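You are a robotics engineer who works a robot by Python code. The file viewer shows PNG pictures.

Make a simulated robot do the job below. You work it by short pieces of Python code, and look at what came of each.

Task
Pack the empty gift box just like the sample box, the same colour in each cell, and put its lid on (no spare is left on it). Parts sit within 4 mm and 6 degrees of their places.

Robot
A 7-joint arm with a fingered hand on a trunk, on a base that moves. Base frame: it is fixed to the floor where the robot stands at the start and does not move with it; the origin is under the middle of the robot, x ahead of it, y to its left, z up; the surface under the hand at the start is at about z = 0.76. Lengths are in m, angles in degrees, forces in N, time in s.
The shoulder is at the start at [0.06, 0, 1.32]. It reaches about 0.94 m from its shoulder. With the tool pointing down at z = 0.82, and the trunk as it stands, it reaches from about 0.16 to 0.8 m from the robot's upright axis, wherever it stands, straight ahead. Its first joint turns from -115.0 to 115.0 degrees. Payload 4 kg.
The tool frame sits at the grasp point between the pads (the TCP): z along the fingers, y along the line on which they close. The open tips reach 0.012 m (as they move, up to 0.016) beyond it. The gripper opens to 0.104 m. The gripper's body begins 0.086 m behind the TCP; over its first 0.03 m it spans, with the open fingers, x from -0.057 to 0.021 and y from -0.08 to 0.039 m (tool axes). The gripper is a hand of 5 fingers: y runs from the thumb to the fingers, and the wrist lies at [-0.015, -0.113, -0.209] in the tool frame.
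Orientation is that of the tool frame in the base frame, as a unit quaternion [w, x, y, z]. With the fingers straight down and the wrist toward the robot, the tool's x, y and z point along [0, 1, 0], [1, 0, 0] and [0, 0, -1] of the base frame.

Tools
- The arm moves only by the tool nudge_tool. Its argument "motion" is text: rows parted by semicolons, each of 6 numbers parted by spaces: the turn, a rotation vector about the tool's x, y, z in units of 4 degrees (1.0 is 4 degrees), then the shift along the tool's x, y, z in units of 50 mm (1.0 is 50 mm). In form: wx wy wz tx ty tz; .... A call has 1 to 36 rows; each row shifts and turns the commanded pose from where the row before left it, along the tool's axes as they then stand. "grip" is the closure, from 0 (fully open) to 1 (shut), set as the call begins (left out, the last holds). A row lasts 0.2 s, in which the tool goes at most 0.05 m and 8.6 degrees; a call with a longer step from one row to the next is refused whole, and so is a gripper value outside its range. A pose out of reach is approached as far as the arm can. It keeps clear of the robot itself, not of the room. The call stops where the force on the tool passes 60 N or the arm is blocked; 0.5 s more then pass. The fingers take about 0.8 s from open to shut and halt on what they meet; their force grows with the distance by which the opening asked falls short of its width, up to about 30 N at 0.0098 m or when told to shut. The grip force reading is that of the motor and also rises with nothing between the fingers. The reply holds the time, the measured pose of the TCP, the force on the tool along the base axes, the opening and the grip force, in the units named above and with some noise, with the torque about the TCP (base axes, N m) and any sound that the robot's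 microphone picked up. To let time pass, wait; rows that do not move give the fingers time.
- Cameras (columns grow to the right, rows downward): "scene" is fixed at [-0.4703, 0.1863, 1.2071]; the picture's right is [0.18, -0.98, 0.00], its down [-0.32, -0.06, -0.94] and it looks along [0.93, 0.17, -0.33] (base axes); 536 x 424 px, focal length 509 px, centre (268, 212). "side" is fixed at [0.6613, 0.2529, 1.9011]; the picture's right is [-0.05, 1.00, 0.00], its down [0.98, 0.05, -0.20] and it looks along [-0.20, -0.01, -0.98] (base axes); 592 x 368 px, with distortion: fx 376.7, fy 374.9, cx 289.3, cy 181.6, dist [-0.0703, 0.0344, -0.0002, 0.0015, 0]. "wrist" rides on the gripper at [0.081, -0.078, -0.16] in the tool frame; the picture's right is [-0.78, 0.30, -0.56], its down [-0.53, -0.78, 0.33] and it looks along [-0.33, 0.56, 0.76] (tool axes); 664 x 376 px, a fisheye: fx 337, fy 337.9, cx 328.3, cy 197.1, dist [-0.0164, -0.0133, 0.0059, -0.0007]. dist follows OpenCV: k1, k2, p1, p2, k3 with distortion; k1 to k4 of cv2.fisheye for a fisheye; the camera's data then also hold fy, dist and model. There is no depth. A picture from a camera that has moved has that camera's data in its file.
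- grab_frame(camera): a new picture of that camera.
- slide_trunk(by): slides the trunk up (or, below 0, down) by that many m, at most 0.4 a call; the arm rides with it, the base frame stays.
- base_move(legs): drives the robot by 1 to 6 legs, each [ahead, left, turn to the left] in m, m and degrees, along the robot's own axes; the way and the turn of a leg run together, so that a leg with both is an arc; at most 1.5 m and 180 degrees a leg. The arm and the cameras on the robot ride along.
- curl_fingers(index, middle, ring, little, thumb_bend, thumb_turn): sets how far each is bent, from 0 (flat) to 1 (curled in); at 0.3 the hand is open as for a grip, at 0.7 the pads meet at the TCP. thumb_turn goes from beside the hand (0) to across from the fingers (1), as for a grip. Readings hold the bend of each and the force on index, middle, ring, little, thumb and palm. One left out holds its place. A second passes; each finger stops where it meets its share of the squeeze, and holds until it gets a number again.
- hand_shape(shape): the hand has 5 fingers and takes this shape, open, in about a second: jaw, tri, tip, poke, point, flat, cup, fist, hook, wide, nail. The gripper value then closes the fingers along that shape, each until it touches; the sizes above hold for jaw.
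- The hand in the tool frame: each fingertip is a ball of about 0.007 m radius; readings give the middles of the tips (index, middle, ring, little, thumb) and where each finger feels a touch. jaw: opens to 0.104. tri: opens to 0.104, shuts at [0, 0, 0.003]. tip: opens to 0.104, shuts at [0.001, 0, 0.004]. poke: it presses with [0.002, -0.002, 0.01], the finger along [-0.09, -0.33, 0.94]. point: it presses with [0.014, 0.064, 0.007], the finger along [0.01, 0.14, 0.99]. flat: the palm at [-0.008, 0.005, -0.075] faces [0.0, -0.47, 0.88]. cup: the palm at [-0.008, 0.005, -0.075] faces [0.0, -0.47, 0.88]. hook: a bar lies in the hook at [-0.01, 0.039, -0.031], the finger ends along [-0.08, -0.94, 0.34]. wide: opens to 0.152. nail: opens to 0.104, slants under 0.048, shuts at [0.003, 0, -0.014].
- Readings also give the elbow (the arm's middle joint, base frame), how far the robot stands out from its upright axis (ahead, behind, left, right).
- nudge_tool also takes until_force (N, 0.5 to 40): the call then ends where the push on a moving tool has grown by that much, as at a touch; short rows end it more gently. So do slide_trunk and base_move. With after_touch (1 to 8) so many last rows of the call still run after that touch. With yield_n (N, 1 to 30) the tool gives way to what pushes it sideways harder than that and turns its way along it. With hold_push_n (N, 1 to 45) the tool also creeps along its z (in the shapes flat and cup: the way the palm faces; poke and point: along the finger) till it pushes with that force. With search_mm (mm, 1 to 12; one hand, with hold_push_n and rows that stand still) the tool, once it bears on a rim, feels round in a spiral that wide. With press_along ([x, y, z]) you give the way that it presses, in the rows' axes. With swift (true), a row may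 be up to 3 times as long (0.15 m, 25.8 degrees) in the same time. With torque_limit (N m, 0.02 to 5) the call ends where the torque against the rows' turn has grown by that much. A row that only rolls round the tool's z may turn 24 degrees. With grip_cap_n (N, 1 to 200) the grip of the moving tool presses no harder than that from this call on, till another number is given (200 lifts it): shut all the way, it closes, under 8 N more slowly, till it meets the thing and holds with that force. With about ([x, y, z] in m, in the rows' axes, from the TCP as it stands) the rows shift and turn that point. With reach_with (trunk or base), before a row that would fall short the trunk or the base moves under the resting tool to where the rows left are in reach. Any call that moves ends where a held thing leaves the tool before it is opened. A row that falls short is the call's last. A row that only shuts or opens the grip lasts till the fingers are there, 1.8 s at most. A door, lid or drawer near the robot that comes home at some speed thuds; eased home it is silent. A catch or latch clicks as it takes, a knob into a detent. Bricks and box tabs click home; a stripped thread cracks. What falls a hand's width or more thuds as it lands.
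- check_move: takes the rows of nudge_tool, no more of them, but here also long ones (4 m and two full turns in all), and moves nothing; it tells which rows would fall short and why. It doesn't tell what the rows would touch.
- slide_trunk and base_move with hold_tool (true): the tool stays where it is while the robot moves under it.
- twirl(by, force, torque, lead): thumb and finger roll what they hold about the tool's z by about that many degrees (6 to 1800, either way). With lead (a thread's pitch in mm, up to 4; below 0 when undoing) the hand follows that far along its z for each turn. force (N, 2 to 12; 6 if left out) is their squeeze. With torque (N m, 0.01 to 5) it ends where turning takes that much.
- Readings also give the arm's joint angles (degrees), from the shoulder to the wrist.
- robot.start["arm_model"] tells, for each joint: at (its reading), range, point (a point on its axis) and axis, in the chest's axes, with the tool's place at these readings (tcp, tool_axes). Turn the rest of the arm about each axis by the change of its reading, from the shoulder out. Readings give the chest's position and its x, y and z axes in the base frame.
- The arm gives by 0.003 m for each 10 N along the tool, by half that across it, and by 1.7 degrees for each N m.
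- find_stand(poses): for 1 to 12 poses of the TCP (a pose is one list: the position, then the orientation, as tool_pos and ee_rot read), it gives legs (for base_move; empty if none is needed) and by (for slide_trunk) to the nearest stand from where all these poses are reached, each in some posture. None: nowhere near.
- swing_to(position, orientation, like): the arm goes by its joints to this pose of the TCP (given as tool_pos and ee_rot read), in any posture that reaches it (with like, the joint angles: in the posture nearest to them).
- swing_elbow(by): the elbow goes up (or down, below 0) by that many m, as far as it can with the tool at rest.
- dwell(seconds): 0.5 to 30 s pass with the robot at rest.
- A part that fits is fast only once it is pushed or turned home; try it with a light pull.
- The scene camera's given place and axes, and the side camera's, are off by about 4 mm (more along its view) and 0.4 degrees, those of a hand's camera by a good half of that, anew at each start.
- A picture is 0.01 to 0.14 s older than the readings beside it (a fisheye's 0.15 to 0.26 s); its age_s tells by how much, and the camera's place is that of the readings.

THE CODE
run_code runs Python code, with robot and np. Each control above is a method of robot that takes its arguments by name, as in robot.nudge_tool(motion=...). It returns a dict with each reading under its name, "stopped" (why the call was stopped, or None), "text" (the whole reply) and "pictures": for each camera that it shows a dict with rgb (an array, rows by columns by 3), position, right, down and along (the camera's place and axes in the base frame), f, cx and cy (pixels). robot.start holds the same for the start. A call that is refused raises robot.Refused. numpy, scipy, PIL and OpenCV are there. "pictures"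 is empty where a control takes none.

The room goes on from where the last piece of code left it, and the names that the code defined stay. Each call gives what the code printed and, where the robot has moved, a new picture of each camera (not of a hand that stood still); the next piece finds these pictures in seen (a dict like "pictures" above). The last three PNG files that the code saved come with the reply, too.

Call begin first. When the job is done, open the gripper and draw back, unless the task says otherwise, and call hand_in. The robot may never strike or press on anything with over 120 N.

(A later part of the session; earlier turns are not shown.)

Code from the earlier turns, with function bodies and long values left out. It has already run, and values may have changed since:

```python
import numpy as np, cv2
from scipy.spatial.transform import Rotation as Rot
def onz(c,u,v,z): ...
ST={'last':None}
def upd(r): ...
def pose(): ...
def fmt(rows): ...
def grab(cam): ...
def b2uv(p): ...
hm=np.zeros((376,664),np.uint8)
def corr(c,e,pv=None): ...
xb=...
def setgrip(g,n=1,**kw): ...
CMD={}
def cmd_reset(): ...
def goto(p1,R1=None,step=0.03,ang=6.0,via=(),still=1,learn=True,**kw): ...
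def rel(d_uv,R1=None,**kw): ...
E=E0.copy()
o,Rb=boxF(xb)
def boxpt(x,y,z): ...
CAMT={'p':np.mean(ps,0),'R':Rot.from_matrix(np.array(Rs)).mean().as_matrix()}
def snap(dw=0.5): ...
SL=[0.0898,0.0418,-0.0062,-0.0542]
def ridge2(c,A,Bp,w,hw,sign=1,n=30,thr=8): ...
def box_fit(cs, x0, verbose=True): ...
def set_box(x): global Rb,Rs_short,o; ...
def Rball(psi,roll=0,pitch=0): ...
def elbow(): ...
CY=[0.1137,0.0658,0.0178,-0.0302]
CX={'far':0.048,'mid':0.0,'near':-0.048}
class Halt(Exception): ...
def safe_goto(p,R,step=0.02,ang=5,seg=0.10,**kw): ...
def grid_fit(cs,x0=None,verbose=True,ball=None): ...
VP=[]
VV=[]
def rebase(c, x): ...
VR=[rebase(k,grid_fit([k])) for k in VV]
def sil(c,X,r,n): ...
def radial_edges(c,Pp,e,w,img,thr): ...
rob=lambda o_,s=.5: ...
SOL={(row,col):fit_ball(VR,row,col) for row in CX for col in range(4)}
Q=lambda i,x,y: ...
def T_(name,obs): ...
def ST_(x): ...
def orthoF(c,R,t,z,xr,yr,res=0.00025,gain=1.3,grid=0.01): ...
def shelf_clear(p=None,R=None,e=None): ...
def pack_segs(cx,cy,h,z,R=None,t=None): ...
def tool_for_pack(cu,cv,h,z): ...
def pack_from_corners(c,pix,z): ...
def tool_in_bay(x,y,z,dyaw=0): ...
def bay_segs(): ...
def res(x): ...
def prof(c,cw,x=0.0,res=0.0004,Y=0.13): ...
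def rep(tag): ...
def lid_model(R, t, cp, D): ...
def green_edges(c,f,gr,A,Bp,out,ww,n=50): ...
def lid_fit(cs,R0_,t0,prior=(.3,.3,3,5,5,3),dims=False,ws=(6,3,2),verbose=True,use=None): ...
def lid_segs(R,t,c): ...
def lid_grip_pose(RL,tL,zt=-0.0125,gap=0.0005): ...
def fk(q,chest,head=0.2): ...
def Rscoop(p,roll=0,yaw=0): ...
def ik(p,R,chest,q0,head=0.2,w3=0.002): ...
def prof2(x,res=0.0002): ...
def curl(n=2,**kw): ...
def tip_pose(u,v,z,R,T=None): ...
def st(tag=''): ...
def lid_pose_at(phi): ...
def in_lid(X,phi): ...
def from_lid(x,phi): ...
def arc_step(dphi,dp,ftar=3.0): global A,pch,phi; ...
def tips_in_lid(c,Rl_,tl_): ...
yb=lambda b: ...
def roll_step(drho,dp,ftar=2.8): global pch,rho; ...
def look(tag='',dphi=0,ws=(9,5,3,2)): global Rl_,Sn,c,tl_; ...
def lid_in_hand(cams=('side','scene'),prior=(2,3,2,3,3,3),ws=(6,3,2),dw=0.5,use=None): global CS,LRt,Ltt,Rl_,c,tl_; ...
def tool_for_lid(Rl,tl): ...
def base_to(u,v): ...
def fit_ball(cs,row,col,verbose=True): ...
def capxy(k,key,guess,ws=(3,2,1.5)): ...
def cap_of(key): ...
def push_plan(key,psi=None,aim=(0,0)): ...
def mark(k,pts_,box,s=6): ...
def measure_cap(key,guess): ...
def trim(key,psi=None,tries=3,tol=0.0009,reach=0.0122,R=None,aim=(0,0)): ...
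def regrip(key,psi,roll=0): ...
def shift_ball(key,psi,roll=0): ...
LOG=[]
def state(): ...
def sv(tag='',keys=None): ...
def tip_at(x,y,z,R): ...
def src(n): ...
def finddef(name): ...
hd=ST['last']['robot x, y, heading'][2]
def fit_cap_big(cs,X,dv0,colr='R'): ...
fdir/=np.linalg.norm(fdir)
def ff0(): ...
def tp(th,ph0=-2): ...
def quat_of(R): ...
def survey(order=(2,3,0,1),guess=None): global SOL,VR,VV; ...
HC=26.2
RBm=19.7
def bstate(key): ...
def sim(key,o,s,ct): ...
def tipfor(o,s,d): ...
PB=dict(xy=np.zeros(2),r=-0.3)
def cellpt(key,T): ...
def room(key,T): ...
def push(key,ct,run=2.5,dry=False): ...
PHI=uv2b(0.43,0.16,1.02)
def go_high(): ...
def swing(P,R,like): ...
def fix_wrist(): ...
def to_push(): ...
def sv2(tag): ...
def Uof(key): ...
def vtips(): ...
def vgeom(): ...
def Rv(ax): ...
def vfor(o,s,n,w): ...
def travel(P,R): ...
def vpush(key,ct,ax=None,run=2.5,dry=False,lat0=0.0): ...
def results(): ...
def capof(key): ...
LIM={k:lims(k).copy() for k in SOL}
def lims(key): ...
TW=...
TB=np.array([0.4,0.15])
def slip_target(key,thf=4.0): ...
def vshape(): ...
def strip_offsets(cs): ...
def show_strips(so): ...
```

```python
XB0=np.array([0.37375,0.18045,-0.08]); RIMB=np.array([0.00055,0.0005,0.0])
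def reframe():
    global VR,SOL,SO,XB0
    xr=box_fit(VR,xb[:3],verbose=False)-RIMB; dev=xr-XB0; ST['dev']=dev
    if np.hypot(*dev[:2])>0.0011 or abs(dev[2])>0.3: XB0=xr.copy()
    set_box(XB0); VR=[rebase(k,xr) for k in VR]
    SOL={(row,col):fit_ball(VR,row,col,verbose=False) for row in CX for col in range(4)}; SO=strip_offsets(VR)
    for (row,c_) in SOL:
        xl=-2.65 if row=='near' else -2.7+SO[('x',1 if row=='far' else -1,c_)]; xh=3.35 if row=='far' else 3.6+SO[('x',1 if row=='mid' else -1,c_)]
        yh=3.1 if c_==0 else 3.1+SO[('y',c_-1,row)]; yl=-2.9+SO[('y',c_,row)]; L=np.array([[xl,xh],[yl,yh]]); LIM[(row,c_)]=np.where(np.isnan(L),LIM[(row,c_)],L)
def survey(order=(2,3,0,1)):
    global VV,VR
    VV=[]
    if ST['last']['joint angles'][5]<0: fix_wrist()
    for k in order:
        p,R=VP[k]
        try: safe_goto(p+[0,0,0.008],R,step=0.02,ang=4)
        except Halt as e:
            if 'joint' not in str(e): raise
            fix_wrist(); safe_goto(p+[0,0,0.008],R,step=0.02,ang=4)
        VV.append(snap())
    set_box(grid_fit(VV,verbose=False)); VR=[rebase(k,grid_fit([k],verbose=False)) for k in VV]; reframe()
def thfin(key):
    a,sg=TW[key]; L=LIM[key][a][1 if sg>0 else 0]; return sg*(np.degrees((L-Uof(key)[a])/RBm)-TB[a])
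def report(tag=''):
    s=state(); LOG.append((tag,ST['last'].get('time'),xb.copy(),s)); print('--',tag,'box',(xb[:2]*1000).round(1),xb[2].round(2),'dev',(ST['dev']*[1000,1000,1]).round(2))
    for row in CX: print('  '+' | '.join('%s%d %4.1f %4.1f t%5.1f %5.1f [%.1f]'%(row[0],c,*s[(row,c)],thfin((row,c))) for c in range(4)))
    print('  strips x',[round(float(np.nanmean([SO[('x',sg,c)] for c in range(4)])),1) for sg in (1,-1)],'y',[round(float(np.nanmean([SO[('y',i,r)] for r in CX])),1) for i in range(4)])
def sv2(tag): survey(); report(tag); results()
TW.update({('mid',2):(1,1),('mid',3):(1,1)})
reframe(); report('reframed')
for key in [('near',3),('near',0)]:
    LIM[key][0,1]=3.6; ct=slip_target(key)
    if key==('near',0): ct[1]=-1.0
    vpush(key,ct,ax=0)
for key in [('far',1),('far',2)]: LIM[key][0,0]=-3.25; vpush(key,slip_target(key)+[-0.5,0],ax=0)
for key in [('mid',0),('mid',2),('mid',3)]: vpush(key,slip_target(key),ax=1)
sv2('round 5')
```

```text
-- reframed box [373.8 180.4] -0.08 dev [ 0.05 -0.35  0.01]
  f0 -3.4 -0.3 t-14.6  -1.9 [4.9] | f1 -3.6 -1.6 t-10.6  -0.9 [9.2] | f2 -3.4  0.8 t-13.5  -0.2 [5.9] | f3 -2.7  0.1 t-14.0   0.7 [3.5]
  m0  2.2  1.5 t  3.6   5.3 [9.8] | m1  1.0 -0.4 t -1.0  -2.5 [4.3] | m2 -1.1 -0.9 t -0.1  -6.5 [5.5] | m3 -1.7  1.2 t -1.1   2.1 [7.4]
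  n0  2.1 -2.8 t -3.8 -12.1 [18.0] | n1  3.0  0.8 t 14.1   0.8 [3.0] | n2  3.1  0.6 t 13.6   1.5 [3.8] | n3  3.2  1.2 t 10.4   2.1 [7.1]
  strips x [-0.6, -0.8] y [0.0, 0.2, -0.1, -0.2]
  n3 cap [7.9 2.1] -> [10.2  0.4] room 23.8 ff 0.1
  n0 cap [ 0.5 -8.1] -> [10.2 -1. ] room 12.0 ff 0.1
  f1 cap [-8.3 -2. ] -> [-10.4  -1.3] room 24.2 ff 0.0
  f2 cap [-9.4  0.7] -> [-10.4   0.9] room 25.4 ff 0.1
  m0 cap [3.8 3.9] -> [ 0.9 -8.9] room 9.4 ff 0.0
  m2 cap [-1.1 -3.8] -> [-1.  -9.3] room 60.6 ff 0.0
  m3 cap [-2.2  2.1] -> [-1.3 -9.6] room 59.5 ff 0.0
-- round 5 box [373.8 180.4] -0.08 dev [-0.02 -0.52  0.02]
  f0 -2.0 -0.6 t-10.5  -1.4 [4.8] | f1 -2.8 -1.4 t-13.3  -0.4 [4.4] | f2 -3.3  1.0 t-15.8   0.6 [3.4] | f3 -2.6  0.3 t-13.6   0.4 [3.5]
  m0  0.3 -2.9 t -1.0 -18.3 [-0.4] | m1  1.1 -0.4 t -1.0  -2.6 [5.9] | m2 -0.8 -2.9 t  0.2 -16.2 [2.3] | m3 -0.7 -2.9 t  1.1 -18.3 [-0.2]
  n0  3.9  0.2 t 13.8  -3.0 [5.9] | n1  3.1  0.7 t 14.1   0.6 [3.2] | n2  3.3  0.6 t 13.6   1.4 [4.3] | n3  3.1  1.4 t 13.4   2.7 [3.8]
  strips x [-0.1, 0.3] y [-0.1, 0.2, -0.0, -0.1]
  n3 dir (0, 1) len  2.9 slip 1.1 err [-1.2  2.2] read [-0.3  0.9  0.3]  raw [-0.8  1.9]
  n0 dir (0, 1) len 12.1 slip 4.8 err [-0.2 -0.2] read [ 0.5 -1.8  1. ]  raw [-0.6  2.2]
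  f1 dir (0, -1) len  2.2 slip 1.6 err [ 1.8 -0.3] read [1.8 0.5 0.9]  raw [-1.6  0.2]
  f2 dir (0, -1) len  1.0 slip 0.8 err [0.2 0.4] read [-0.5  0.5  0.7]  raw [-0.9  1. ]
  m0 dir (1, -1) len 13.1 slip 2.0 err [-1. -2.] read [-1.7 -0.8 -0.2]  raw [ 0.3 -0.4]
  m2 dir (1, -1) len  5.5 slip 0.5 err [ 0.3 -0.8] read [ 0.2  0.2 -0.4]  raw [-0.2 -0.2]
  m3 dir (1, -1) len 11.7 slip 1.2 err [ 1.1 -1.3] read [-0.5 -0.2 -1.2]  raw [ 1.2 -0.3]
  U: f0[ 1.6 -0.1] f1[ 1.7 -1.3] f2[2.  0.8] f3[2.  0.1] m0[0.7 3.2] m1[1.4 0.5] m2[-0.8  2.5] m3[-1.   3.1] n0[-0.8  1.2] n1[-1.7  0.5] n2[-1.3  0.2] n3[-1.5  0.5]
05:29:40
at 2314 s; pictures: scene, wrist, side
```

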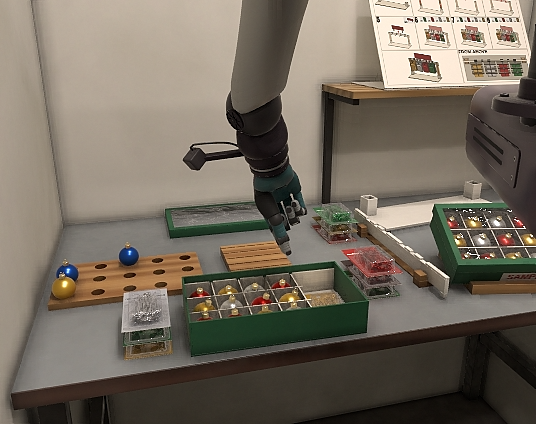

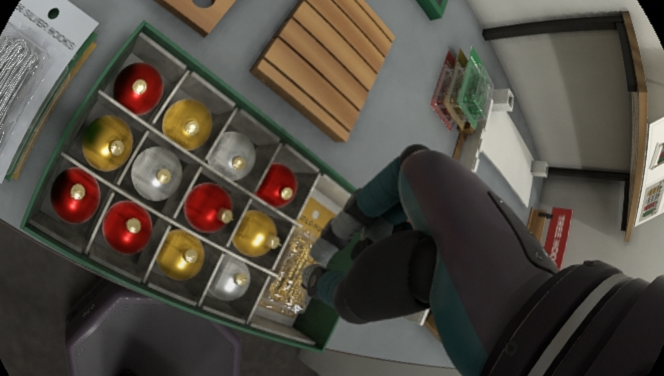

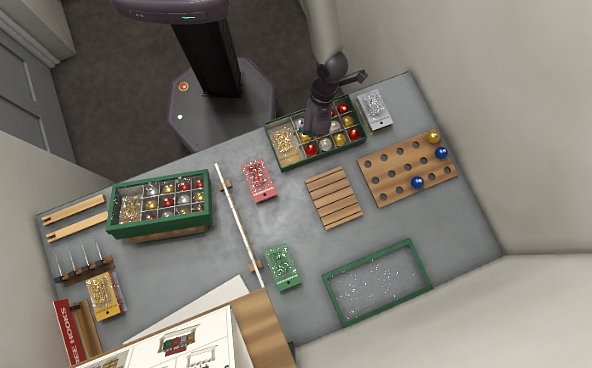

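```python
VB={(0,-1):np.array([1.4,-0.8]),(0,1):np.array([0.0,-1.2]),(1,-1):np.array([0.3,0.2]),(1,1):np.array([0.3,-2.0])}
def final_target(key,short=0.8,thmin=3.6):
    a,sg=TW[key]; L=LIM[key][a][1 if sg>0 else 0]; U=Uof(key); th=thfin(key); ct=U+(RBm+HC)*np.radians(TB)
    ct[a]=L+HC*np.sin(np.radians(sg*max(th,thmin)+TB[a]))-sg*short; return ct
TW[('mid',1)]=(1,1)
vpush(('near',0),(11.1,-1.0),ax=0)
for key in [('near',1),('near',2),('near',3),('far',3),('far',2),('far',1),('far',0)]: vpush(key,final_target(key),ax=0)
vpush(('mid',1),slip_target(('mid',1)),ax=1)
for key in [('mid',0),('mid',2),('mid',3)]: vpush(key,final_target(key),ax=1)
sv2('round 6')
```

```text
n0 cap [10.  -1.2] -> [11.1 -1. ] room 12.0 ff 0.0
  n1 cap [9.3 1. ] -> [-3.3  0.7] room 30.4 touched at start 3.0
  n2 cap [9.3 1.2] -> [-3.6  0.3] room 30.1 touched at start 2.1
  n3 cap [9.  2.6] -> [-3.4  0.7] room 30.3 touched at start 2.0
  f3 cap [-8.6  0.5] -> [4.4 0.3] room 29.3 ff 0.0
  f2 cap [-10.3   1.3] -> [4.4 1. ] room 29.3 touched at start 2.6
  f1 cap [-8.7 -1.6] -> [ 4.7 -1.1] room 28.2 ff 0.1
  f0 cap [-6.7 -1.2] -> [4.9 0. ] room 10.3 ff 0.0
  m1 cap [ 0.6 -1.6] -> [ 1.4 -8.3] room 59.6 ff 0.1
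  m0 cap [ -0.1 -10.9] -> [1. 4.] room 26.2 touched at start 2.7
  m2 cap [ -0.7 -10.1] -> [-0.5  4.2] room 60.4 touched at start 2.2
  m3 cap [ -0.2 -10.9] -> [-0.7  4. ] room 60.4 touched at start 2.7
-- round 6 box [373.8 180.4] -0.08 dev [ 0.12 -0.38  0.14]
  f0 -1.6 -0.3 t 14.7  -0.9 [28.3] | f1  3.4 -0.7 t  6.7   1.6 [6.1] | f2 -2.4  1.1 t-14.0   0.6 [2.5] | f3  3.3  0.8 t  3.1   1.7 [2.8]
  m0  0.4 -2.8 t -0.8 -17.9 [-0.3] | m1  1.2 -2.9 t -0.8 -13.8 [3.8] | m2 -0.7 -2.5 t  0.2 -15.0 [1.5] | m3 -0.6 -2.8 t  1.0 -18.1 [-0.4]
  n0  4.3 -0.1 t 18.6  -3.8 [2.7] | n1  3.2  0.8 t 14.0   0.8 [3.6] | n2  3.3  0.7 t 13.7   1.5 [4.2] | n3  3.0  1.4 t 13.7   2.7 [3.5]
  strips x [1.0, 1.0] y [0.1, 0.0, 0.0, -0.1]
  n0 dir (0, 1) len  1.1 slip 0.0 err [ 1.3 -0.7] read [ 0.6 -1.   0.6]  raw [0.7 1.5]
  f3 dir (0, 1) len 13.0 slip 0.0 err [0.3 1.3] read [-1.6  0.8 -0.5]  raw [2.  1.7]
  f1 dir (0, 1) len 13.4 slip 0.0 err [1.7 1.2] read [ 1.4  0.1 -0.6]  raw [0.4 2.3]
  f0 dir (0, 1) len 11.7 slip 0.0 err [ 0.  -0.7] read [-0.6 -0.8 -1.2]  raw [0.7 1.3]
  m1 dir (1, -1) len  6.8 slip 1.0 err [-0.6 -0.8] read [-0.  -0.7  0.7]  raw [-0.8 -0.3]
  U: f0[-6.5  0.1] f1[ 1.1 -1.2] f2[2.3 0.9] f3[2.2 0.2] m0[0.7 3.2] m1[1.5 1.8] m2[-0.7  2.5] m3[-0.9  3.2] n0[-1.9  1.2] n1[-1.6  0.6] n2[-1.3  0.2] n3[-1.6  0.5]
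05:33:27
at 2410 s; pictures: scene, wrist, side
```

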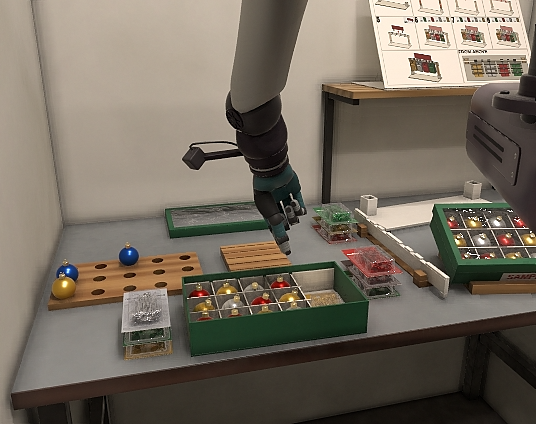

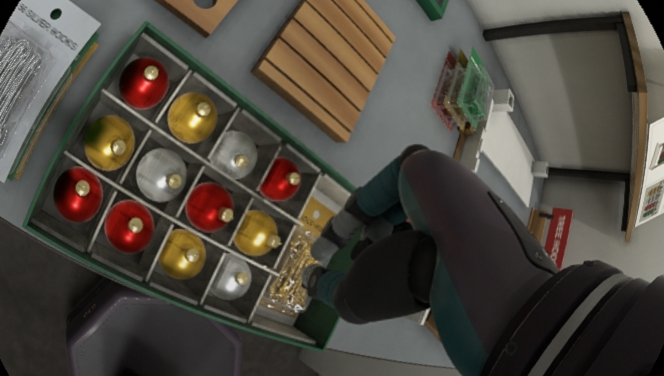

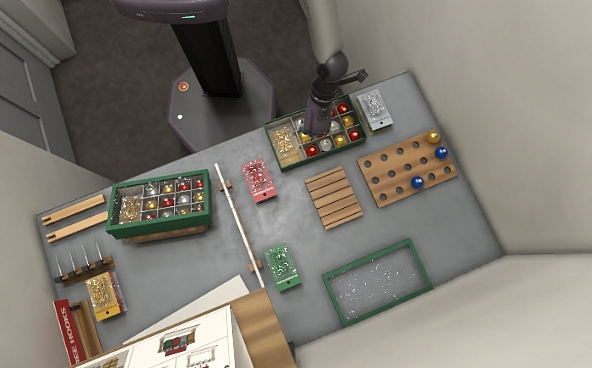

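```python
s_=finddef('vpush').split('\n',1)[1]
s_=s_.replace("    Ts=T0-n3*run;","    while run>1.0 and abs((T0-n3*run)[ax])>17.5: run-=0.1\n    if abs((T0-n3*run)[ax])>17: T0[2]=max(T0[2],28.3)\n    Ts=T0-n3*run;")
exec(s_)
s_=finddef('fit_ball').split('\n',1)[1]
s_=s_.replace("X=boxpt(CX[row],CY[col],0.7824); colr","X=(boxpt(CX[row],CY[col],0.7824)*0.3+0.7*SOL[(row,col)][0]); colr").replace("for w in (6,3,2):","for w in (7,5,3,2):")
exec(s_)
SOL[('far',0)]=(cellpt(('far',0),[3,0,0]),SOL[('far',0)][1])
SOL[('far',0)]=fit_ball(VR,'far',0)
VB[(0,1)]=np.array([-0.6,-1.6])
for key in [('near',0),('near',1),('near',2),('near',3),('far',2)]: vpush(key,final_target(key,short=1.6),ax=0)
for key in [('mid',0),('mid',1),('mid',2),('mid',3)]: vpush(key,final_target(key,short=1.6),ax=1)
sv2('round 7')
```

```text
far 0 R off [ 3.2 -0.3] rms 0.45 tilt [ 4.3 -0.8] = 4.3 n 96
  n0 cap [12.4 -1.7] -> [-2.5  1.3] room 9.1 ff 0.0
  n1 cap [9.4 1.2] -> [-2.5  0.7] room 31.3 ff 0.0
  n2 cap [9.4 1.4] -> [-2.8  0.3] room 31.0 ff 0.0
  n3 cap [9.1 2.6] -> [-2.5  0.6] room 31.3 ff 0.1
  f2 cap [-8.6  1.4] -> [3.6 1. ] room 30.2 ff 0.1
  m0 cap [  0.  -10.6] -> [1.  3.2] room 27.9 ff 0.0
  m1 cap [ 0.9 -9. ] -> [1.8 3.3] room 60.0 touched at start 1.6
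  m2 cap [-0.6 -9.1] -> [-0.4  3.2] room 61.2 touched at start 0.7
  m3 cap [ -0.2 -10.7] -> [-0.6  3.2] room 61.2  (pose off from command by [ 0.1357  3.7101 -2.7   ] )
 ff 0.2
-- round 7 box [373.8 180.4] -0.08 dev [ 0.29 -0.36  0.04]
  f0  3.1 -0.2 t  4.4  -0.6 [4.8] | f1  3.3 -0.5 t  6.9   1.8 [6.4] | f2  2.6  2.2 t -0.2   2.9 [1.7] | f3  3.2  1.2 t  3.1   1.6 [3.1]
  m0  0.9  3.5 t  0.4  -0.1 [-1.3] | m1  1.3 -2.5 t -0.9 -13.5 [3.5] | m2 -0.6 -2.3 t  0.2 -15.1 [1.3] | m3 -0.6  2.7 t  1.2  -4.5 [-2.4]
  n0 -2.5  1.1 t -0.2   0.0 [1.2] | n1 -2.2  1.2 t -1.0   1.5 [2.7] | n2 -1.5  0.4 t -0.3  -0.2 [3.9] | n3 -2.0  1.2 t  0.4   0.6 [2.0]
  strips x [0.4, 0.8] y [0.2, 0.2, 0.3, 0.3]
  n0 dir (0, -1) len 15.2 slip 0.1 err [-0.1 -0.2] read [0.3 0.4 0.3]  raw [-1.8  0.2]
  n1 dir (0, -1) len 11.9 slip 0.0 err [-0.2  1.2] read [-0.1  1.4  1.1]  raw [-1.4  0.5]
  n2 dir (0, -1) len 12.2 slip 0.0 err [1.1 0. ] read [ 0.9 -0.2  0.9]  raw [-1.2  1. ]
  n3 dir (0, -1) len 11.8 slip 0.0 err [0.7 0.8] read [-0.   0.1  0.2]  raw [-0.6  1.5]
  f2 dir (0, 1) len 12.2 slip 0.0 err [-1.1  2.5] read [-1.   1.7  0.3]  raw [0.5 2.4]
  m0 dir (1, 1) len 13.9 slip 0.1 err [0.1 0.2] read [ 0.1  0.1 -0.8]  raw [-0.4  2.2]
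  m3 dir (1, 1) len 13.9 slip 0.2 err [ 0.5 -2.6] read [-0.6 -0.5  0.9]  raw [ 0.8 -0. ]
  U: f0[1.6 0. ] f1[ 1.  -1.1] f2[2.6 1.2] f3[2.2 0.6] m0[0.8 3.5] m1[1.5 2. ] m2[-0.7  2.8] m3[-1.   4.2] n0[-2.4  1.1] n1[-1.8  0.6] n2[-1.4  0.5] n3[-2.1  1. ]
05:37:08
at 2502 s; pictures: scene, wrist, side
```

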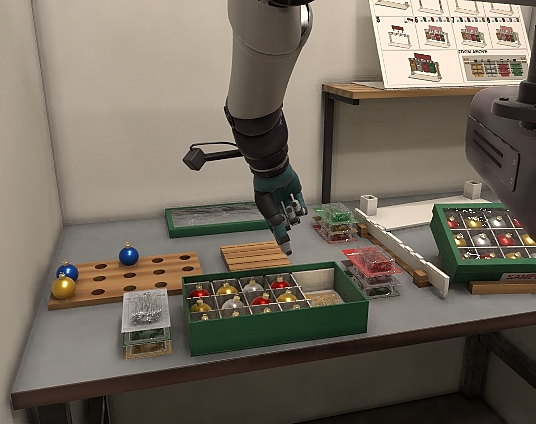

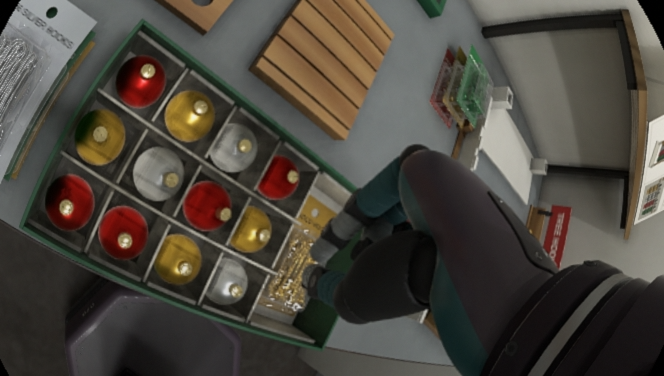

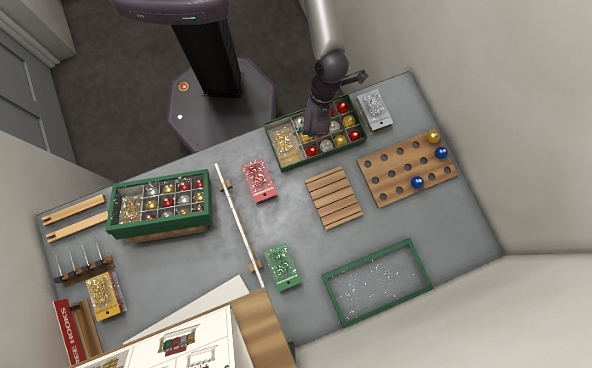

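```python
s_=finddef('vpush').split('\n',1)[1]
s_=s_.replace("    Ts=T0-n3*run;","    while run>1.0 and abs((T0-n3*run)[ax])>17.0: run-=0.1\n    if abs((T0-n3*run)[ax])>16.5: T0[2]=max(T0[2],28.8)\n    Ts=T0-n3*run;")
exec(s_)
VB={(0,-1):np.array([1.2,-1.0]),(0,1):np.array([-0.5,-1.9]),(1,-1):np.array([0.3,-0.2]),(1,1):np.array([0.2,-1.8])}
TW[('far',1)]=(1,-1)
def judge(key):
    a,sg=TW[key]; o,s=bstate(key); th=np.degrees(np.arcsin(s))-TB; L=LIM[key][a][1 if sg>0 else 0]; gap=sg*(L-o[a])
    tp=sg*th[a]; ta=th[1-a]; fin=tp+(np.degrees(gap/RBm) if gap>0.35 else 0); return tp,ta,gap,fin
def plan(key):
    a,sg=TW[key]; tp,ta,gap,fin=judge(key); c=capof(key); ct=c.copy(); g=gap if gap>0.35 else 0
    if fin>5.3: return ('redo',None,None)
    ct[1-a]=c[1-a]-(RBm+HC)*np.radians(ta); ea=abs(ct[1-a]-c[1-a])
    roll=g*(RBm+HC)/RBm
    if fin<2.7: ep=roll+HC*np.radians(3.1-fin)          # needs turning at the wall
    else: ep=roll-1.2 if tp<0.55*fin else 0               # only needs to lean that way
    if ep>0.3 and ep>ea*1.1:
        ct[a]=c[a]+sg*ep; return ('fwd',ct,a)
    if abs(ta)>0.25*max(tp,2.0):
        ct[a]=c[a]+sg*(min(ep,0.4*ea)-(0.6 if roll<0.8 else 0)); return ('side',ct,1-a)
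    if ep>0.3: ct[a]=c[a]+sg*ep; return ('fwd',ct,a)
    return ('ok',None,None)
def oneround(tag,skip=()):
    P={k:plan(k) for k in SOL if k not in skip}
    for ax in (0,1):
        for k in sorted(P,key=lambda k:(k[1],k[0])):
            if P[k][2]==ax: print(P[k][0],end=''); vpush(k,P[k][1],ax=ax)
    sv2(tag); print('  ',' '.join('%s%d:%s'%(k[0][0],k[1],plan(k)[0]) for k in SOL))
for k in SOL: print(k,np.round(judge(k),1),plan(k))
vpush(('far',1),(1.3,-1.3),ax=0)
oneround('round 8',skip=[('far',1)])
```

```text
('far', 0) [ 4.  -0.8  0.3  4. ] ('ok', None, None)
('far', 1) [-1.6  6.4  2.1  4.5] ('side', array([ 1.3091, -1.7055]), 0)
('far', 2) [-0.6  2.8  0.8  1.7] ('fwd', array([4.9505, 1.3035]), 0)
('far', 3) [2.7 1.4 0.1 2.7] ('side', array([4.223 , 0.7683]), 1)
('mid', 0) [-0.2 -0.  -0.4 -0.2] ('fwd', array([1.0881, 4.9435]), 1)
('mid', 1) [-13.4  -1.3   5.8   3.5] ('fwd', array([1.87  , 3.8203]), 1)
('mid', 2) [-15.   -0.3   5.6   1.3] ('fwd', array([-0.3608,  4.8365]), 1)
('mid', 3) [-4.6  0.8  0.8 -2.4] ('fwd', array([-0.659 ,  4.9566]), 1)
('near', 0) [ 0.6 -0.1  0.2  0.6] ('fwd', array([-3.7106,  1.1899]), 0)
('near', 1) [1.4 1.4 0.4 2.7] ('side', array([-2.5156,  0.7525]), 1)
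('near', 2) [ 0.7 -0.4  1.1  3.9] ('fwd', array([-3.0498,  0.6418]), 0)
('near', 3) [0.  0.5 0.7 2. ] ('fwd', array([-3.8846,  1.0826]), 0)
  f1 cap [6.5 0.4] -> [ 1.3 -1.3] room 9.5 ff 0.1
fwd  n0 cap [-2.6  1.1] -> [-3.7  1.2] room 9.9 ff 0.1
fwd  f2 cap [2.5 3.5] -> [5.  1.3] room 28.8 ff 0.1
fwd  n2 cap [-1.7  0.3] -> [-3.   0.6] room 30.8 ff 0.1
fwd  n3 cap [-1.8  1.5] -> [-3.9  1.1] room 29.9 ff 0.1
fwd  m0 cap [1.1 3.4] -> [1.1 4.9] room 26.2 ff 0.0
fwd  m1 cap [ 0.9 -8.5] -> [1.9 3.8] room 59.9 touched at start 0.9
side  n1 cap [-2.7  1.9] -> [-2.5  0.8] room 11.1 ff 0.1
fwd  m2 cap [-0.6 -9. ] -> [-0.4  4.8] room 61.2 ff 0.1
side  f3 cap [4.6 1.9] -> [4.2 0.8] room 9.2 touched at start 0.5
fwd  m3 cap [-0.1  0.7] -> [-0.7  5. ] room 60.8 touched at start 2.3
-- round 8 box [373.8 180.4] -0.08 dev [ 0.24 -0.61  0.02]
  f0  3.5 -0.3 t  5.5  -1.3 [4.6] | f1  1.2 -2.0 t  1.2  -2.4 [4.8] | f2  3.4  1.5 t  1.7   1.5 [1.2] | f3  3.6  1.2 t  3.8   3.2 [2.7]
  m0  1.2  3.5 t  1.4   3.2 [1.9] | m1  1.1 -2.8 t -1.1 -14.1 [3.7] | m2 -0.2 -0.3 t  1.8  -9.1 [1.1] | m3 -0.9 -2.8 t  1.4 -18.3 [-0.3]
  n0 -2.7  0.8 t -0.7  -1.0 [1.0] | n1 -2.5  0.7 t -1.2   0.3 [2.2] | n2 -2.6  1.7 t -2.5   4.5 [3.0] | n3 -2.7  0.9 t -1.0   1.0 [1.4]
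  strips x [0.3, 0.7] y [0.2, 0.1, 0.1, -0.1]
  f1 dir (0, -1) len  5.4 slip 0.0 err [ 0.4 -1.8] read [-0.5 -0.  -0.1]  raw [-0.2 -0.8]
  n0 dir (0, -1) len  1.1 slip 0.5 err [ 0.7 -0.8] read [ 1.1 -0.6  1.4]  raw [-1.6  0.8]
  f2 dir (0, 1) len  3.3 slip 0.5 err [-0.8  0.9] read [-1.3  0.5  1.3]  raw [1.  2.3]
  n2 dir (0, -1) len  1.4 slip 0.0 err [-0.7  3.1] read [-0.3  0.4  0. ]  raw [-1.6  3.8]
  n3 dir (0, -1) len  2.1 slip 0.4 err [0.8 0.3] read [ 0.1 -0.5 -0.2]  raw [-0.5  1.8]
  m0 dir (1, 1) len  1.5 slip 1.1 err [0.7 0. ] read [-0.1  1.5 -1.1]  raw [0.6 0.3]
  n1 dir (1, -1) len  1.1 slip 0.0 err [-0.5  0.1] read [0.2 2.5 0.3]  raw [-1.  -2.2]
  m2 dir (1, 1) len 13.8 slip 0.7 err [ 0.9 -9.3] read [-0.2 -0.8  0.1]  raw [ 0.9 -6.7]
  U: f0[1.6 0.2] f1[ 0.8 -1.2] f2[2.8 1. ] f3[2.3 0.1] m0[0.7 2.4] m1[1.5 1.9] m2[-0.8  2.8] m3[-1.3  3.3] n0[-2.5  1.2] n1[-2.   0.6] n2[-1.8  0.2] n3[-2.3  0.6]
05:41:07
   f0:side f1:side f2:side f3:side m0:side m1:fwd m2:fwd m3:fwd n0:side n1:fwd n2:side n3:fwd
at 2599 s; pictures: scene, wrist, side
```

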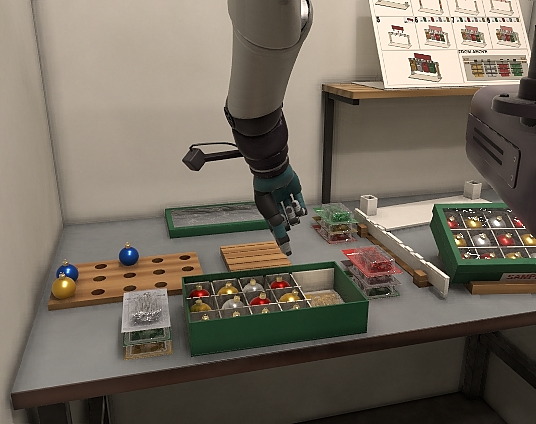

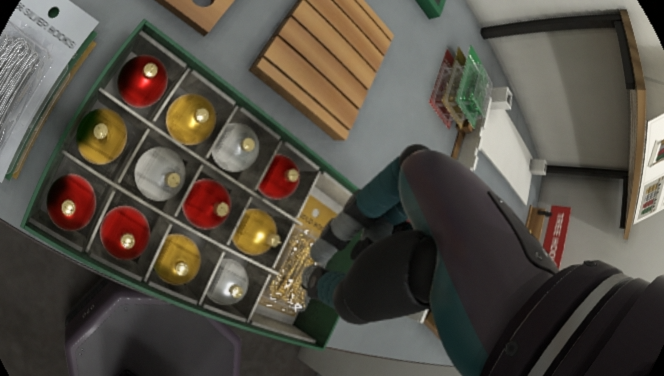

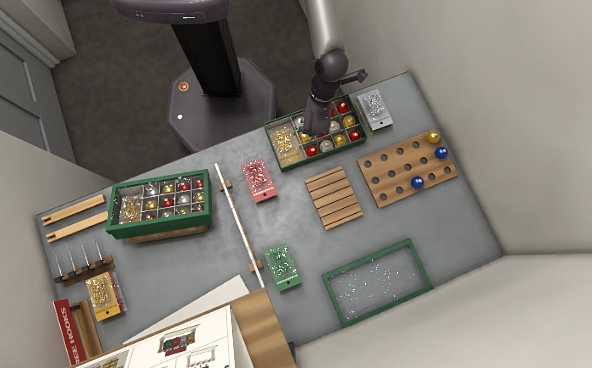

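```python
print(finddef('cmd_learn')); print(finddef('run_rows')); print(finddef('fmt')); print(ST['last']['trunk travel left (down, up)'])
R=Rv(0); P=boxpt(0,0.04,0.87); travel(P,R); elbow()
def rd(): p,Rn=pose(); return (Rb.T@(p-CMD['p'])*1000)
for i in range(6):
    goto(P+Rb@[0.004,0,0],R,step=0.004,still=1,learn=False); goto(P,R,step=0.001,still=2,learn=False); a=[rd()]
    for j in range(3): upd(robot.nudge_tool(motion='0 0 0 0 0 0')); a.append(rd())
    print(' '.join(str(x.round(1)) for x in a))
```

```text
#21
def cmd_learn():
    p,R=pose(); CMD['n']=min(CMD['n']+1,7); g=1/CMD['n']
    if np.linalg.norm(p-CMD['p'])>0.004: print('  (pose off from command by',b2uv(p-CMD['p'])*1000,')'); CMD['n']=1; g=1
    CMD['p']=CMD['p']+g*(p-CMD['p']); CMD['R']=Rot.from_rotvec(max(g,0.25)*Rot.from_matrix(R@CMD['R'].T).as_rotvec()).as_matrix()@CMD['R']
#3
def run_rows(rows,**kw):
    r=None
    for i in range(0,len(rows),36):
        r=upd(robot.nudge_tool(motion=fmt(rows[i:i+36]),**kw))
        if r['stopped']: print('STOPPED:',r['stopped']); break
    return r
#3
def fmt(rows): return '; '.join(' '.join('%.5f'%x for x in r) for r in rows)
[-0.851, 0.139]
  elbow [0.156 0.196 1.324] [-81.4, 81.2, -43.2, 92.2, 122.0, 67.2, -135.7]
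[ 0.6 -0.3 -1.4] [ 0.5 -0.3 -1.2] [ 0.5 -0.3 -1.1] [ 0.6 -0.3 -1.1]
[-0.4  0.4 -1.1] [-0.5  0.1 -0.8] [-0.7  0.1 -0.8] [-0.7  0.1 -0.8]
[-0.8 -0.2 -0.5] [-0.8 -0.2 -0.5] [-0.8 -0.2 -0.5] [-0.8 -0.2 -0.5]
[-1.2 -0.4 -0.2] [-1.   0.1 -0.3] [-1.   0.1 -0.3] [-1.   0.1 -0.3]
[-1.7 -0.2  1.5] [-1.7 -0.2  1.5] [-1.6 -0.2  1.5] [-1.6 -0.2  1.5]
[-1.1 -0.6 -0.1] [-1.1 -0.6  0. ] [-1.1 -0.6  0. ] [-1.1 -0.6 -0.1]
at 2620 s; pictures: scene, wrist, side
```

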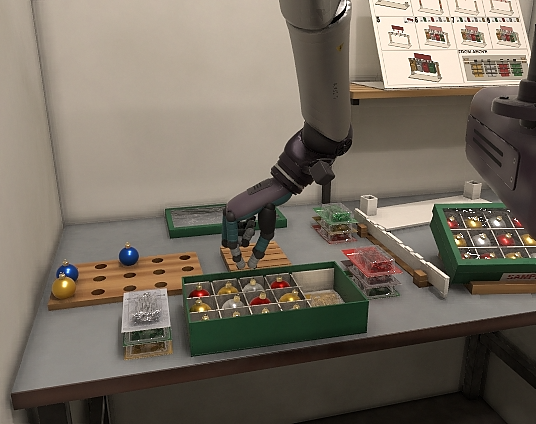

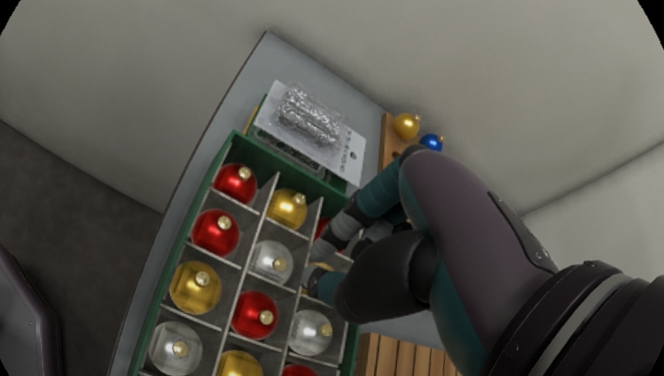

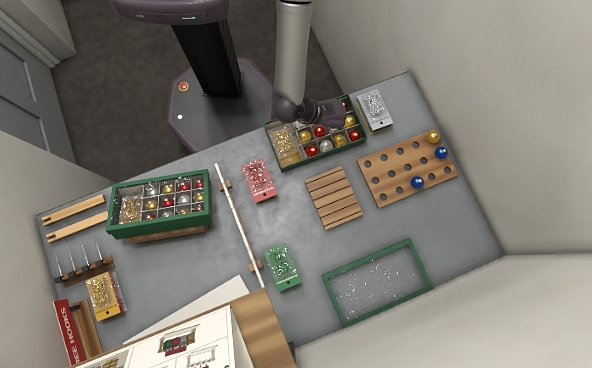

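```python
def fmax(): f=ST['last']['finger forces']; return max(f[0],f[4])
def wake(T=40):
    R=Rv(1); m=vgeom()[0]; W=lambda z:boxpt(0,-0.1385,z)-R@m
    travel(W(0.85),R); goto(W(0.829),R,step=0.008); z=0.8265
    for i in range(10):
        goto(W(z),R,step=0.001,still=1,learn=False)
        if fmax()>=0.4: break
        z-=0.0006
    print('  touch at',round(z,4),ST['last']['finger forces'])
    for i in range(int(T//10)): upd(robot.dwell(seconds=10)); print('  ',ST['last']['finger forces'])
    rel([0,0,0.004],step=0.002); rel([0,0,0.04],step=0.015)
wake(40); sv2('long wake')
```

```text
(pose off from command by [ 0.3521 36.5703  2.7997] )
  (pose off from command by [ 0.0889 36.4666 23.6997] )
  touch at 0.8205 [0.0, 0.0, 0.0, 0.0, 0.0, 0.0]
   [0.0, 0.1, 0.1, 0.1, 0.1, 0.0]
   [0.0, 0.0, 0.0, 0.1, 0.1, 0.0]
   [0.1, 0.0, 0.0, 0.1, 0.0, 0.0]
   [0.0, 0.0, 0.1, 0.0, 0.0, 0.0]
  (pose off from command by [ 1.2531 30.6173 27.9997] )
-- long wake box [373.8 180.4] -0.08 dev [-0.15 -0.45  0.  ]
  f0  3.6 -0.3 t  5.4  -1.4 [4.3] | f1  1.2 -2.1 t  1.3  -2.3 [4.6] | f2  3.4  1.4 t  1.9   1.5 [1.4] | f3  3.6  1.3 t  3.9   3.1 [2.8]
  m0  1.2  3.4 t  1.5   3.2 [2.3] | m1  1.2 -2.9 t -1.0 -14.1 [3.5] | m2 -0.2 -0.4 t  1.9  -9.2 [1.1] | m3 -0.8 -2.9 t  1.1 -18.3 [-0.4]
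  n0 -2.6  0.7 t -0.7  -1.0 [1.4] | n1 -2.4  0.6 t -1.1   0.3 [2.3] | n2 -2.6  1.6 t -2.3   4.5 [3.0] | n3 -2.6  1.0 t -1.0   1.0 [1.6]
  strips x [0.4, 0.8] y [0.1, 0.0, 0.0, -0.1]
  U: f0[1.7 0.2] f1[ 0.8 -1.3] f2[2.7 0.9] f3[2.3 0.2] m0[0.7 2.3] m1[1.5 1.8] m2[-0.8  2.7] m3[-1.2  3.2] n0[-2.3  1.1] n1[-2.   0.5] n2[-1.8  0.1] n3[-2.2  0.6]
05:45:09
at 2698 s; pictures: scene, wrist, side
```

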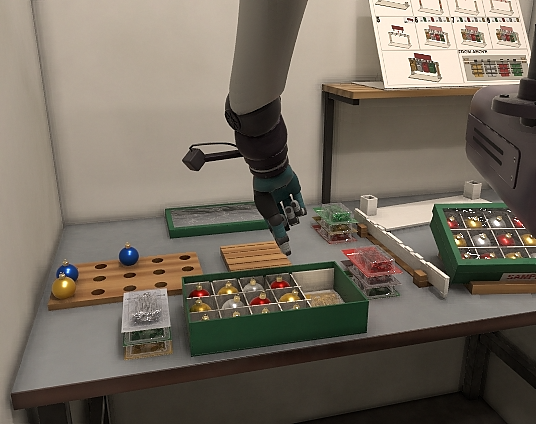

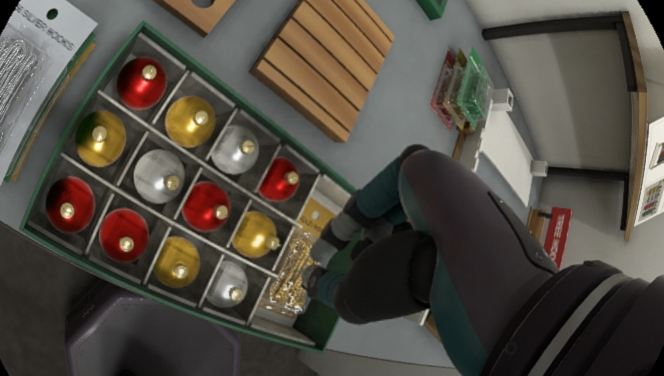

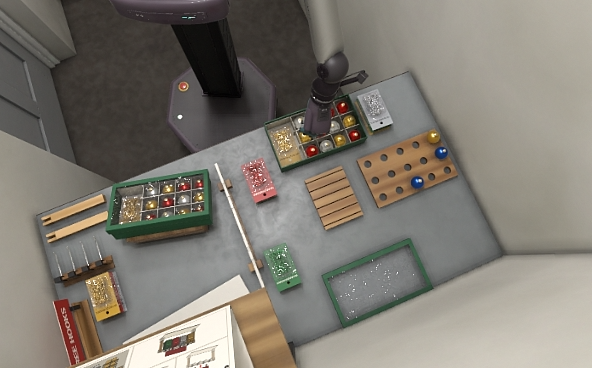

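```python
def run_rows(rows,**kw):
    r=None
    for i in range(0,len(rows),36):
        r=upd(robot.nudge_tool(motion=fmt(rows[i:i+36]),**kw))
        if r['stopped']: print('STOPPED:',r['stopped']); break
        if 'short' in r['text'] or 'out of reach' in r['text']: print(r['text'][:600]); cmd_reset(); raise Halt('fell short')
    return r
def cmd_learn():
    p,R=pose(); CMD['n']=min(CMD['n']+1,7); g=1/CMD['n']
    if np.linalg.norm(p-CMD['p'])>0.005: print(ST['last']['text'][:900]); e=b2uv(p-CMD['p'])*1000; cmd_reset(); raise Halt('pose off by %s'%e.round(1))
    CMD['p']=CMD['p']+g*(p-CMD['p']); CMD['R']=Rot.from_rotvec(max(g,0.25)*Rot.from_matrix(R@CMD['R'].T).as_rotvec()).as_matrix()@CMD['R']
print(ST['last']['text'])
ch0=np.array(ST['last']['chest position'])
for dz in (-0.12,0,0.12):
  for j3 in (-40,-10):
    print('dz',dz,'j3',j3); ch=ch0+[0,0,dz]
    for nm,P,R in [('0 n3',boxpt(-.06,-.05,.813),Rball(0)),('0 f0',boxpt(.06,.13,.813),Rball(0)),('0 n0',boxpt(-.06,.13,.813),Rball(0)),('0 f3',boxpt(.06,-.05,.813),Rball(0)),('90 n3',boxpt(-.06,-.05,.813),Rball(90)),('90 f0',boxpt(.06,.13,.813),Rball(90))]:
        q,e=ik(P,R,ch,np.array([-85,80,j3,95,-20,-20,70.]),hd,w3=0.05); print('   ',nm,q.round(0),round(e,1))
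```

```text
time: 2698.0
tool_pos: [0.2783, 0.2931, 0.8893]
ee_rot: [0.026, 0.583, 0.782, -0.217]
wrist_force: [-0.3, -0.1, 0.3]
mean force: [-0.25, -0.17, -0.29]
torque: [-0.03, -0.03, -0.02]
gripper_width: 0.0025
gripper_force: 0.1
shape: tip
bend: [0.68, 0.93, 0.95, 0.96, 0.68, 1.0]
finger forces: [0.0, 0.0, 0.0, 0.0, 0.0, 0.0]
fingertips: [[0.0009, 0.0076, 0.0043], [-0.0091, -0.0041, -0.0464], [-0.0256, -0.0066, -0.0552], [-0.0367, -0.0077, -0.0622], [-0.0008, -0.0092, 0.003]]
joint angles: [-94.7, 74.8, -43.6, 88.8, 34.6, 32.0, 25.4]
elbow: [-0.0098, 0.2339, 1.3614]
trunk travel left (down, up): [-0.851, 0.139]
robot x, y, heading: [-0.0434, -0.1056, 0.1]
stands out: [0.388, 0.276, 0.492, 0.276]
chest position: [-0.0433, -0.0984, 1.2708]
chest axes: [[1.0, 0.0008, -0.0004], [-0.0008, 1.0, -0.0026], [0.0004, 0.0026, 1.0]]
stops so far: 1
dz -0.12 j3 -40
    0 n3 [-104.   63.  -40.  123.   -6.  -17.   72.] 0.0
    0 f0 [-97.  73. -40.  79.  18.  16.  49.] 0.0
    0 n0 [-110.   66.  -35.   95.  -16.   12.   89.] 0.3
    0 f3 [-87.  66. -40. 105. -36. -12.  90.] 0.0
    90 n3 [-76.  64. -40. 111. -74. -66.  30.] 0.0
    90 f0 [-78.  76. -40.  70. -83. -58.  68.] 0.0
dz -0.12 j3 -10
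    0 n3 [-76.  52. -10. 123.  45. -27.   2.] 0.0
    0 f0 [-79.  65. -10.  79. -59.  23. 105.] 0.0
    0 n0 [-91.  59. -10.  95. -72.  25. 130.] 0.0
    0 f3 [-63.  56. -10. 105.  50. -17. -15.] 0.0
    90 n3 [-50.  54. -10. 111. -88. -42.  26.] 0.0
    90 f0 [ -61.   68.  -10.   70. -110.  -41.   70.] 0.0
dz 0 j3 -40
    0 n3 [-110.   90.  -40.  111.   -8.  -23.   94.] 0.0
    0 f0 [-96.  90. -40.  68.  22.  12.  55.] 0.0
    0 n0 [-110.   85.  -35.   85.  -12.    7.   96.] 0.3
    0 f3 [-89.  87. -40.  94. -20. -17.  89.] 0.0
    90 n3 [-78.  87. -40. 100. -57. -72.  27.] 0.0
    90 f0 [-75.  92. -40.  58. -73. -55.  64.] 0.0
dz 0 j3 -10
    0 n3 [-77.  74. -10. 111.  36. -34.  18.] 0.0
    0 f0 [-78.  82. -10.  68. -70.  21. 120.] 0.0
    0 n0 [-91.  77. -10.  85. -84.  24. 147.] 0.0
    0 f3 [-64.  75. -10.  94.  36. -23.   3.] 0.0
    90 n3 [-51.  74. -10. 100. -75. -44.  13.] 0.0
    90 f0 [ -61.   85.  -10.   58. -102.  -39.   63.] 0.0
dz 0.12 j3 -40
    0 n3 [-110.  109.  -37.   93.    4.  -20.   94.] 0.2
    0 f0 [-91. 108. -40.  48.   4.  14.  79.] 0.0
    0 n0 [-108.  103.  -35.   67.  162.   -9.  -69.] 0.3
    0 f3 [-88. 106. -40.  77.  -7. -15.  87.] 0.0
    90 n3 [-78. 107. -40.  83. -45. -70.  29.] 0.0
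    90 f0 [-68. 111. -40.  34. -72. -48.  68.] 0.0
dz 0.12 j3 -10
    0 n3 [-78.  94. -10.  93.  38. -35.  21.] 0.0
    0 f0 [-77. 102. -10.  48. -67.  22. 119.] 0.0
    0 n0 [-91.  96. -10.  67. -84.  24. 150.] 0.0
    0 f3 [-64.  95. -10.  77.  37. -24.   5.] 0.0
    90 n3 [-51.  94. -10.  83. -70. -45.  10.] 0.0
    90 f0 [ -59.  107.  -10.   34. -105.  -38.   68.] 0.0
at 2698 s; pictures: none, as the robot has not moved
```

```python
rel([0,0,0.02],step=0.01); upd(robot.hand_shape(shape='poke')); print(ST['last']['bend'],ST['last']['fingertips'])
def Rp(psi): return Rball(psi)@Rot.from_rotvec(ax_/np.linalg.norm(ax_)*np.radians(15)).as_matrix()
ax_=np.cross(fdir,[0,0,1.])
def to_pose(psi):
    go_high(); R=Rp(psi); q,e=ik(PHI,R,np.array(ST['last']['chest position']),np.array([-75,70,-25,100,-10 if psi<45 else -50,-45,50.]),hd,w3=0.05); swing(PHI,R,q)
to_pose(0); elbow(); R=Rp(0); safe_goto(boxpt(0,0.04,0.86),R); elbow()
FK=[]
for b in list(np.arange(0.60,0.781,0.02))+list(np.arange(0.76,0.679,-0.02))+[0.682,0.684,0.686,0.688,0.690,0.692,0.690,0.688,0.686,0.684]:
    r=upd(robot.curl_fingers(index=float(b))); t=np.array(r['fingertips'][0]); FK.append((b,t)); print(round(b,3),r['bend'][0],t*1000,(Rb.T@R@t*1000).round(1),r['tool_pos'])
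```

```text
[0.67, 0.91, 0.93, 0.93, 1.0, 0.92] [[0.0015, 0.0058, 0.0041], [-0.0091, -0.003, -0.0453], [-0.0244, -0.0065, -0.0513], [-0.0384, -0.0091, -0.0572], [0.0119, 0.0, -0.0387]]
  elbow [0.104 0.125 1.506] [-82.8, 48.0, -25.1, 114.2, 39.8, -24.2, 7.3]
  elbow [0.112 0.208 1.367] [-89.0, 73.8, -16.2, 101.3, 53.6, -36.0, 11.0]
0.6 0.66 [5.3 6.  4.9] [ 7.   5.6 -2.9] [0.2555, 0.3522, 0.8604]
0.62 0.63 [ 6.2 14.2  5.5] [15.1  6.5 -1.3] [0.2555, 0.3522, 0.8604]
0.64 0.61 [ 6.  17.6  5.6] [18.4  6.2 -0.6] [0.2555, 0.3522, 0.8604]
0.66 0.65 [ 5.4 12.9  5.2] [13.7  5.6 -1.4] [0.2555, 0.3522, 0.8604]
0.68 0.67 [6.3 9.9 5. ] [10.8  6.6 -1.9] [0.2556, 0.3522, 0.8604]
0.7 0.68 [5.3 8.  5.2] [ 9.   5.6 -2.7] [0.2555, 0.3522, 0.8604]
0.72 0.71 [6.2 4.4 2.8] [ 4.9  6.3 -1.2] [0.2555, 0.3522, 0.8604]
0.74 0.74 [ 6.9 -1.  -0.8] [-1.2  6.8  1. ] [0.2555, 0.3522, 0.8604]
0.76 0.75 [ 6.1 -3.7 -3.1] [-4.4  5.9  2.5] [0.2555, 0.3522, 0.8604]
0.78 0.77 [ 5.2 -8.  -6.8] [-9.5  4.8  4.9] [0.2555, 0.3522, 0.8604]
0.76 0.76 [ 5.5 -5.7 -6.3] [-7.1  5.1  5. ] [0.2555, 0.3522, 0.8604]
0.74 0.74 [ 6.3 -2.4 -2. ] [-2.9  6.2  1.8] [0.2555, 0.3522, 0.8604]
0.72 0.73 [ 6.4 -0.1 -1. ] [-0.4  6.3  1.4] [0.2555, 0.3522, 0.8604]
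0.7 0.71 [5.7 3.9 2.5] [ 4.3  5.8 -1.1] [0.2555, 0.3522, 0.8604]
0.68 0.69 [6.4 8.5 3.6] [ 9.1  6.6 -0.9] [0.2555, 0.3522, 0.8604]
0.682 0.69 [6.4 8.5 3.6] [ 9.1  6.6 -0.9] [0.2555, 0.3522, 0.8604]
0.684 0.69 [6.4 8.5 3.6] [ 9.1  6.6 -0.9] [0.2555, 0.3522, 0.8604]
0.686 0.69 [6.4 8.5 3.6] [ 9.1  6.6 -0.9] [0.2555, 0.3522, 0.8604]
0.688 0.69 [6.4 8.5 3.6] [ 9.1  6.6 -0.9] [0.2555, 0.3522, 0.8604]
0.69 0.7 [5.8 8.4 5.2] [ 9.4  6.1 -2.5] [0.2555, 0.3522, 0.8604]
0.692 0.7 [5.8 8.4 5.2] [ 9.4  6.1 -2.5] [0.2555, 0.3522, 0.8604]
0.69 0.7 [5.8 8.4 5.2] [ 9.4  6.1 -2.5] [0.2556, 0.3522, 0.8604]
0.688 0.69 [ 6.1 10.   4.4] [10.7  6.3 -1.3] [0.2556, 0.3522, 0.8604]
0.686 0.69 [ 6.1 10.   4.4] [10.7  6.3 -1.3] [0.2555, 0.3522, 0.8604]
0.684 0.69 [ 6.1 10.   4.4] [10.7  6.3 -1.3] [0.2555, 0.3522, 0.8604]
at 2733 s; pictures: scene, wrist, side
```

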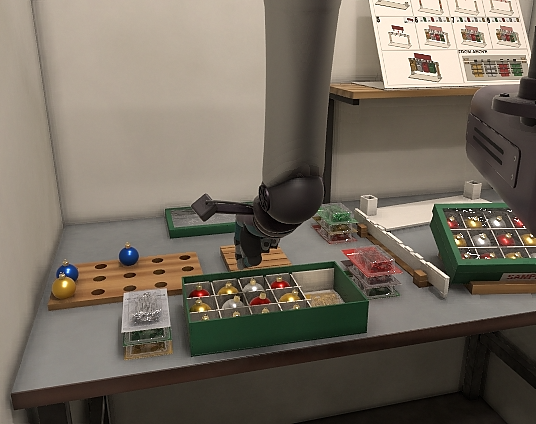

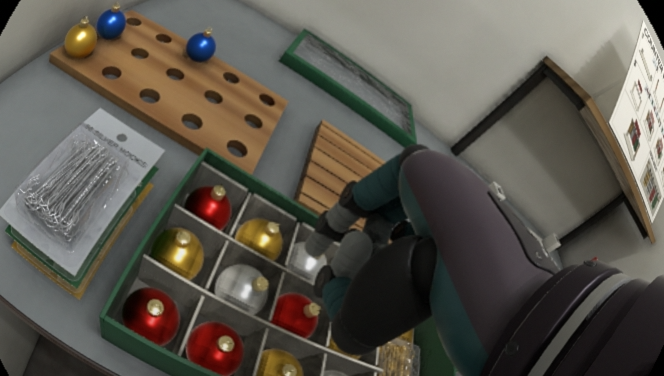

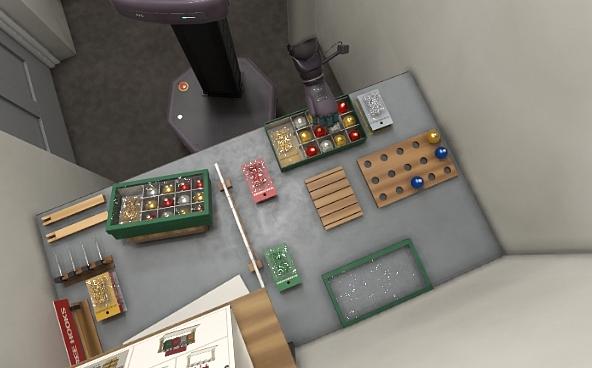

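```python
upd(robot.hand_shape(shape='poke')); R=Rp(0); P=boxpt(0.02,0.0,0.845); safe_goto(P,R)
def cam_at_cmd():
    c=corr(grab('wrist'),E); c['p']=CMD['p'].copy(); c['R']=CMD['R'].copy(); c['position']=c['p']+c['R']@CAMT['p']; c['right'],c['down'],c['along']=CAMT['R']@c['R'].T; return c
D=[]
for i in range(10):
    goto(P+Rb@[0.004,0,0],R,step=0.004,still=0,learn=False); goto(P,R,step=0.001,still=4,learn=False); c=cam_at_cmd(); x=grid_fit([c],verbose=False)
    D.append(np.r_[rd(),-(x[:2]-xb[:2])*1000,x[2]-xb[2]]); print(D[-1].round(2))
D=np.array(D); print(D.std(0).round(2),np.corrcoef(D.T).round(2))
```

```text
[ 0.2  -0.92  0.7  -0.78 -0.33 -0.06]
[ 1.54 -0.09  1.   -0.16 -0.99 -0.06]
[ 0.44 -0.37  0.1  -1.01 -0.15 -0.07]
[ 1.77 -0.07 -1.9  -1.4   0.08 -0.18]
[ 0.68  0.94 -1.   -1.48 -0.18 -0.2 ]
[-1.62 -1.11 -1.1  -2.47 -0.07 -0.1 ]
[ 2.49 -0.17 -1.3  -1.42 -0.06 -0.26]
[ 0.81 -0.53 -1.9  -1.93 -0.5  -0.23]
[ 0.45 -0.59 -1.1  -1.95  0.2  -0.17]
[ 0.52 -0.19 -3.   -1.95 -0.18 -0.22]
[1.04 0.53 1.17 0.64 0.32 0.07] [[ 1.    0.52 -0.04  0.49 -0.15 -0.41]
 [ 0.52  1.   -0.14  0.24 -0.08 -0.39]
 [-0.04 -0.14  1.    0.77 -0.5   0.82]
 [ 0.49  0.24  0.77  1.   -0.62  0.54]
 [-0.15 -0.08 -0.5  -0.62  1.   -0.37]
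 [-0.41 -0.39  0.82  0.54 -0.37  1.  ]]
at 2759 s; pictures: scene, wrist, side
```

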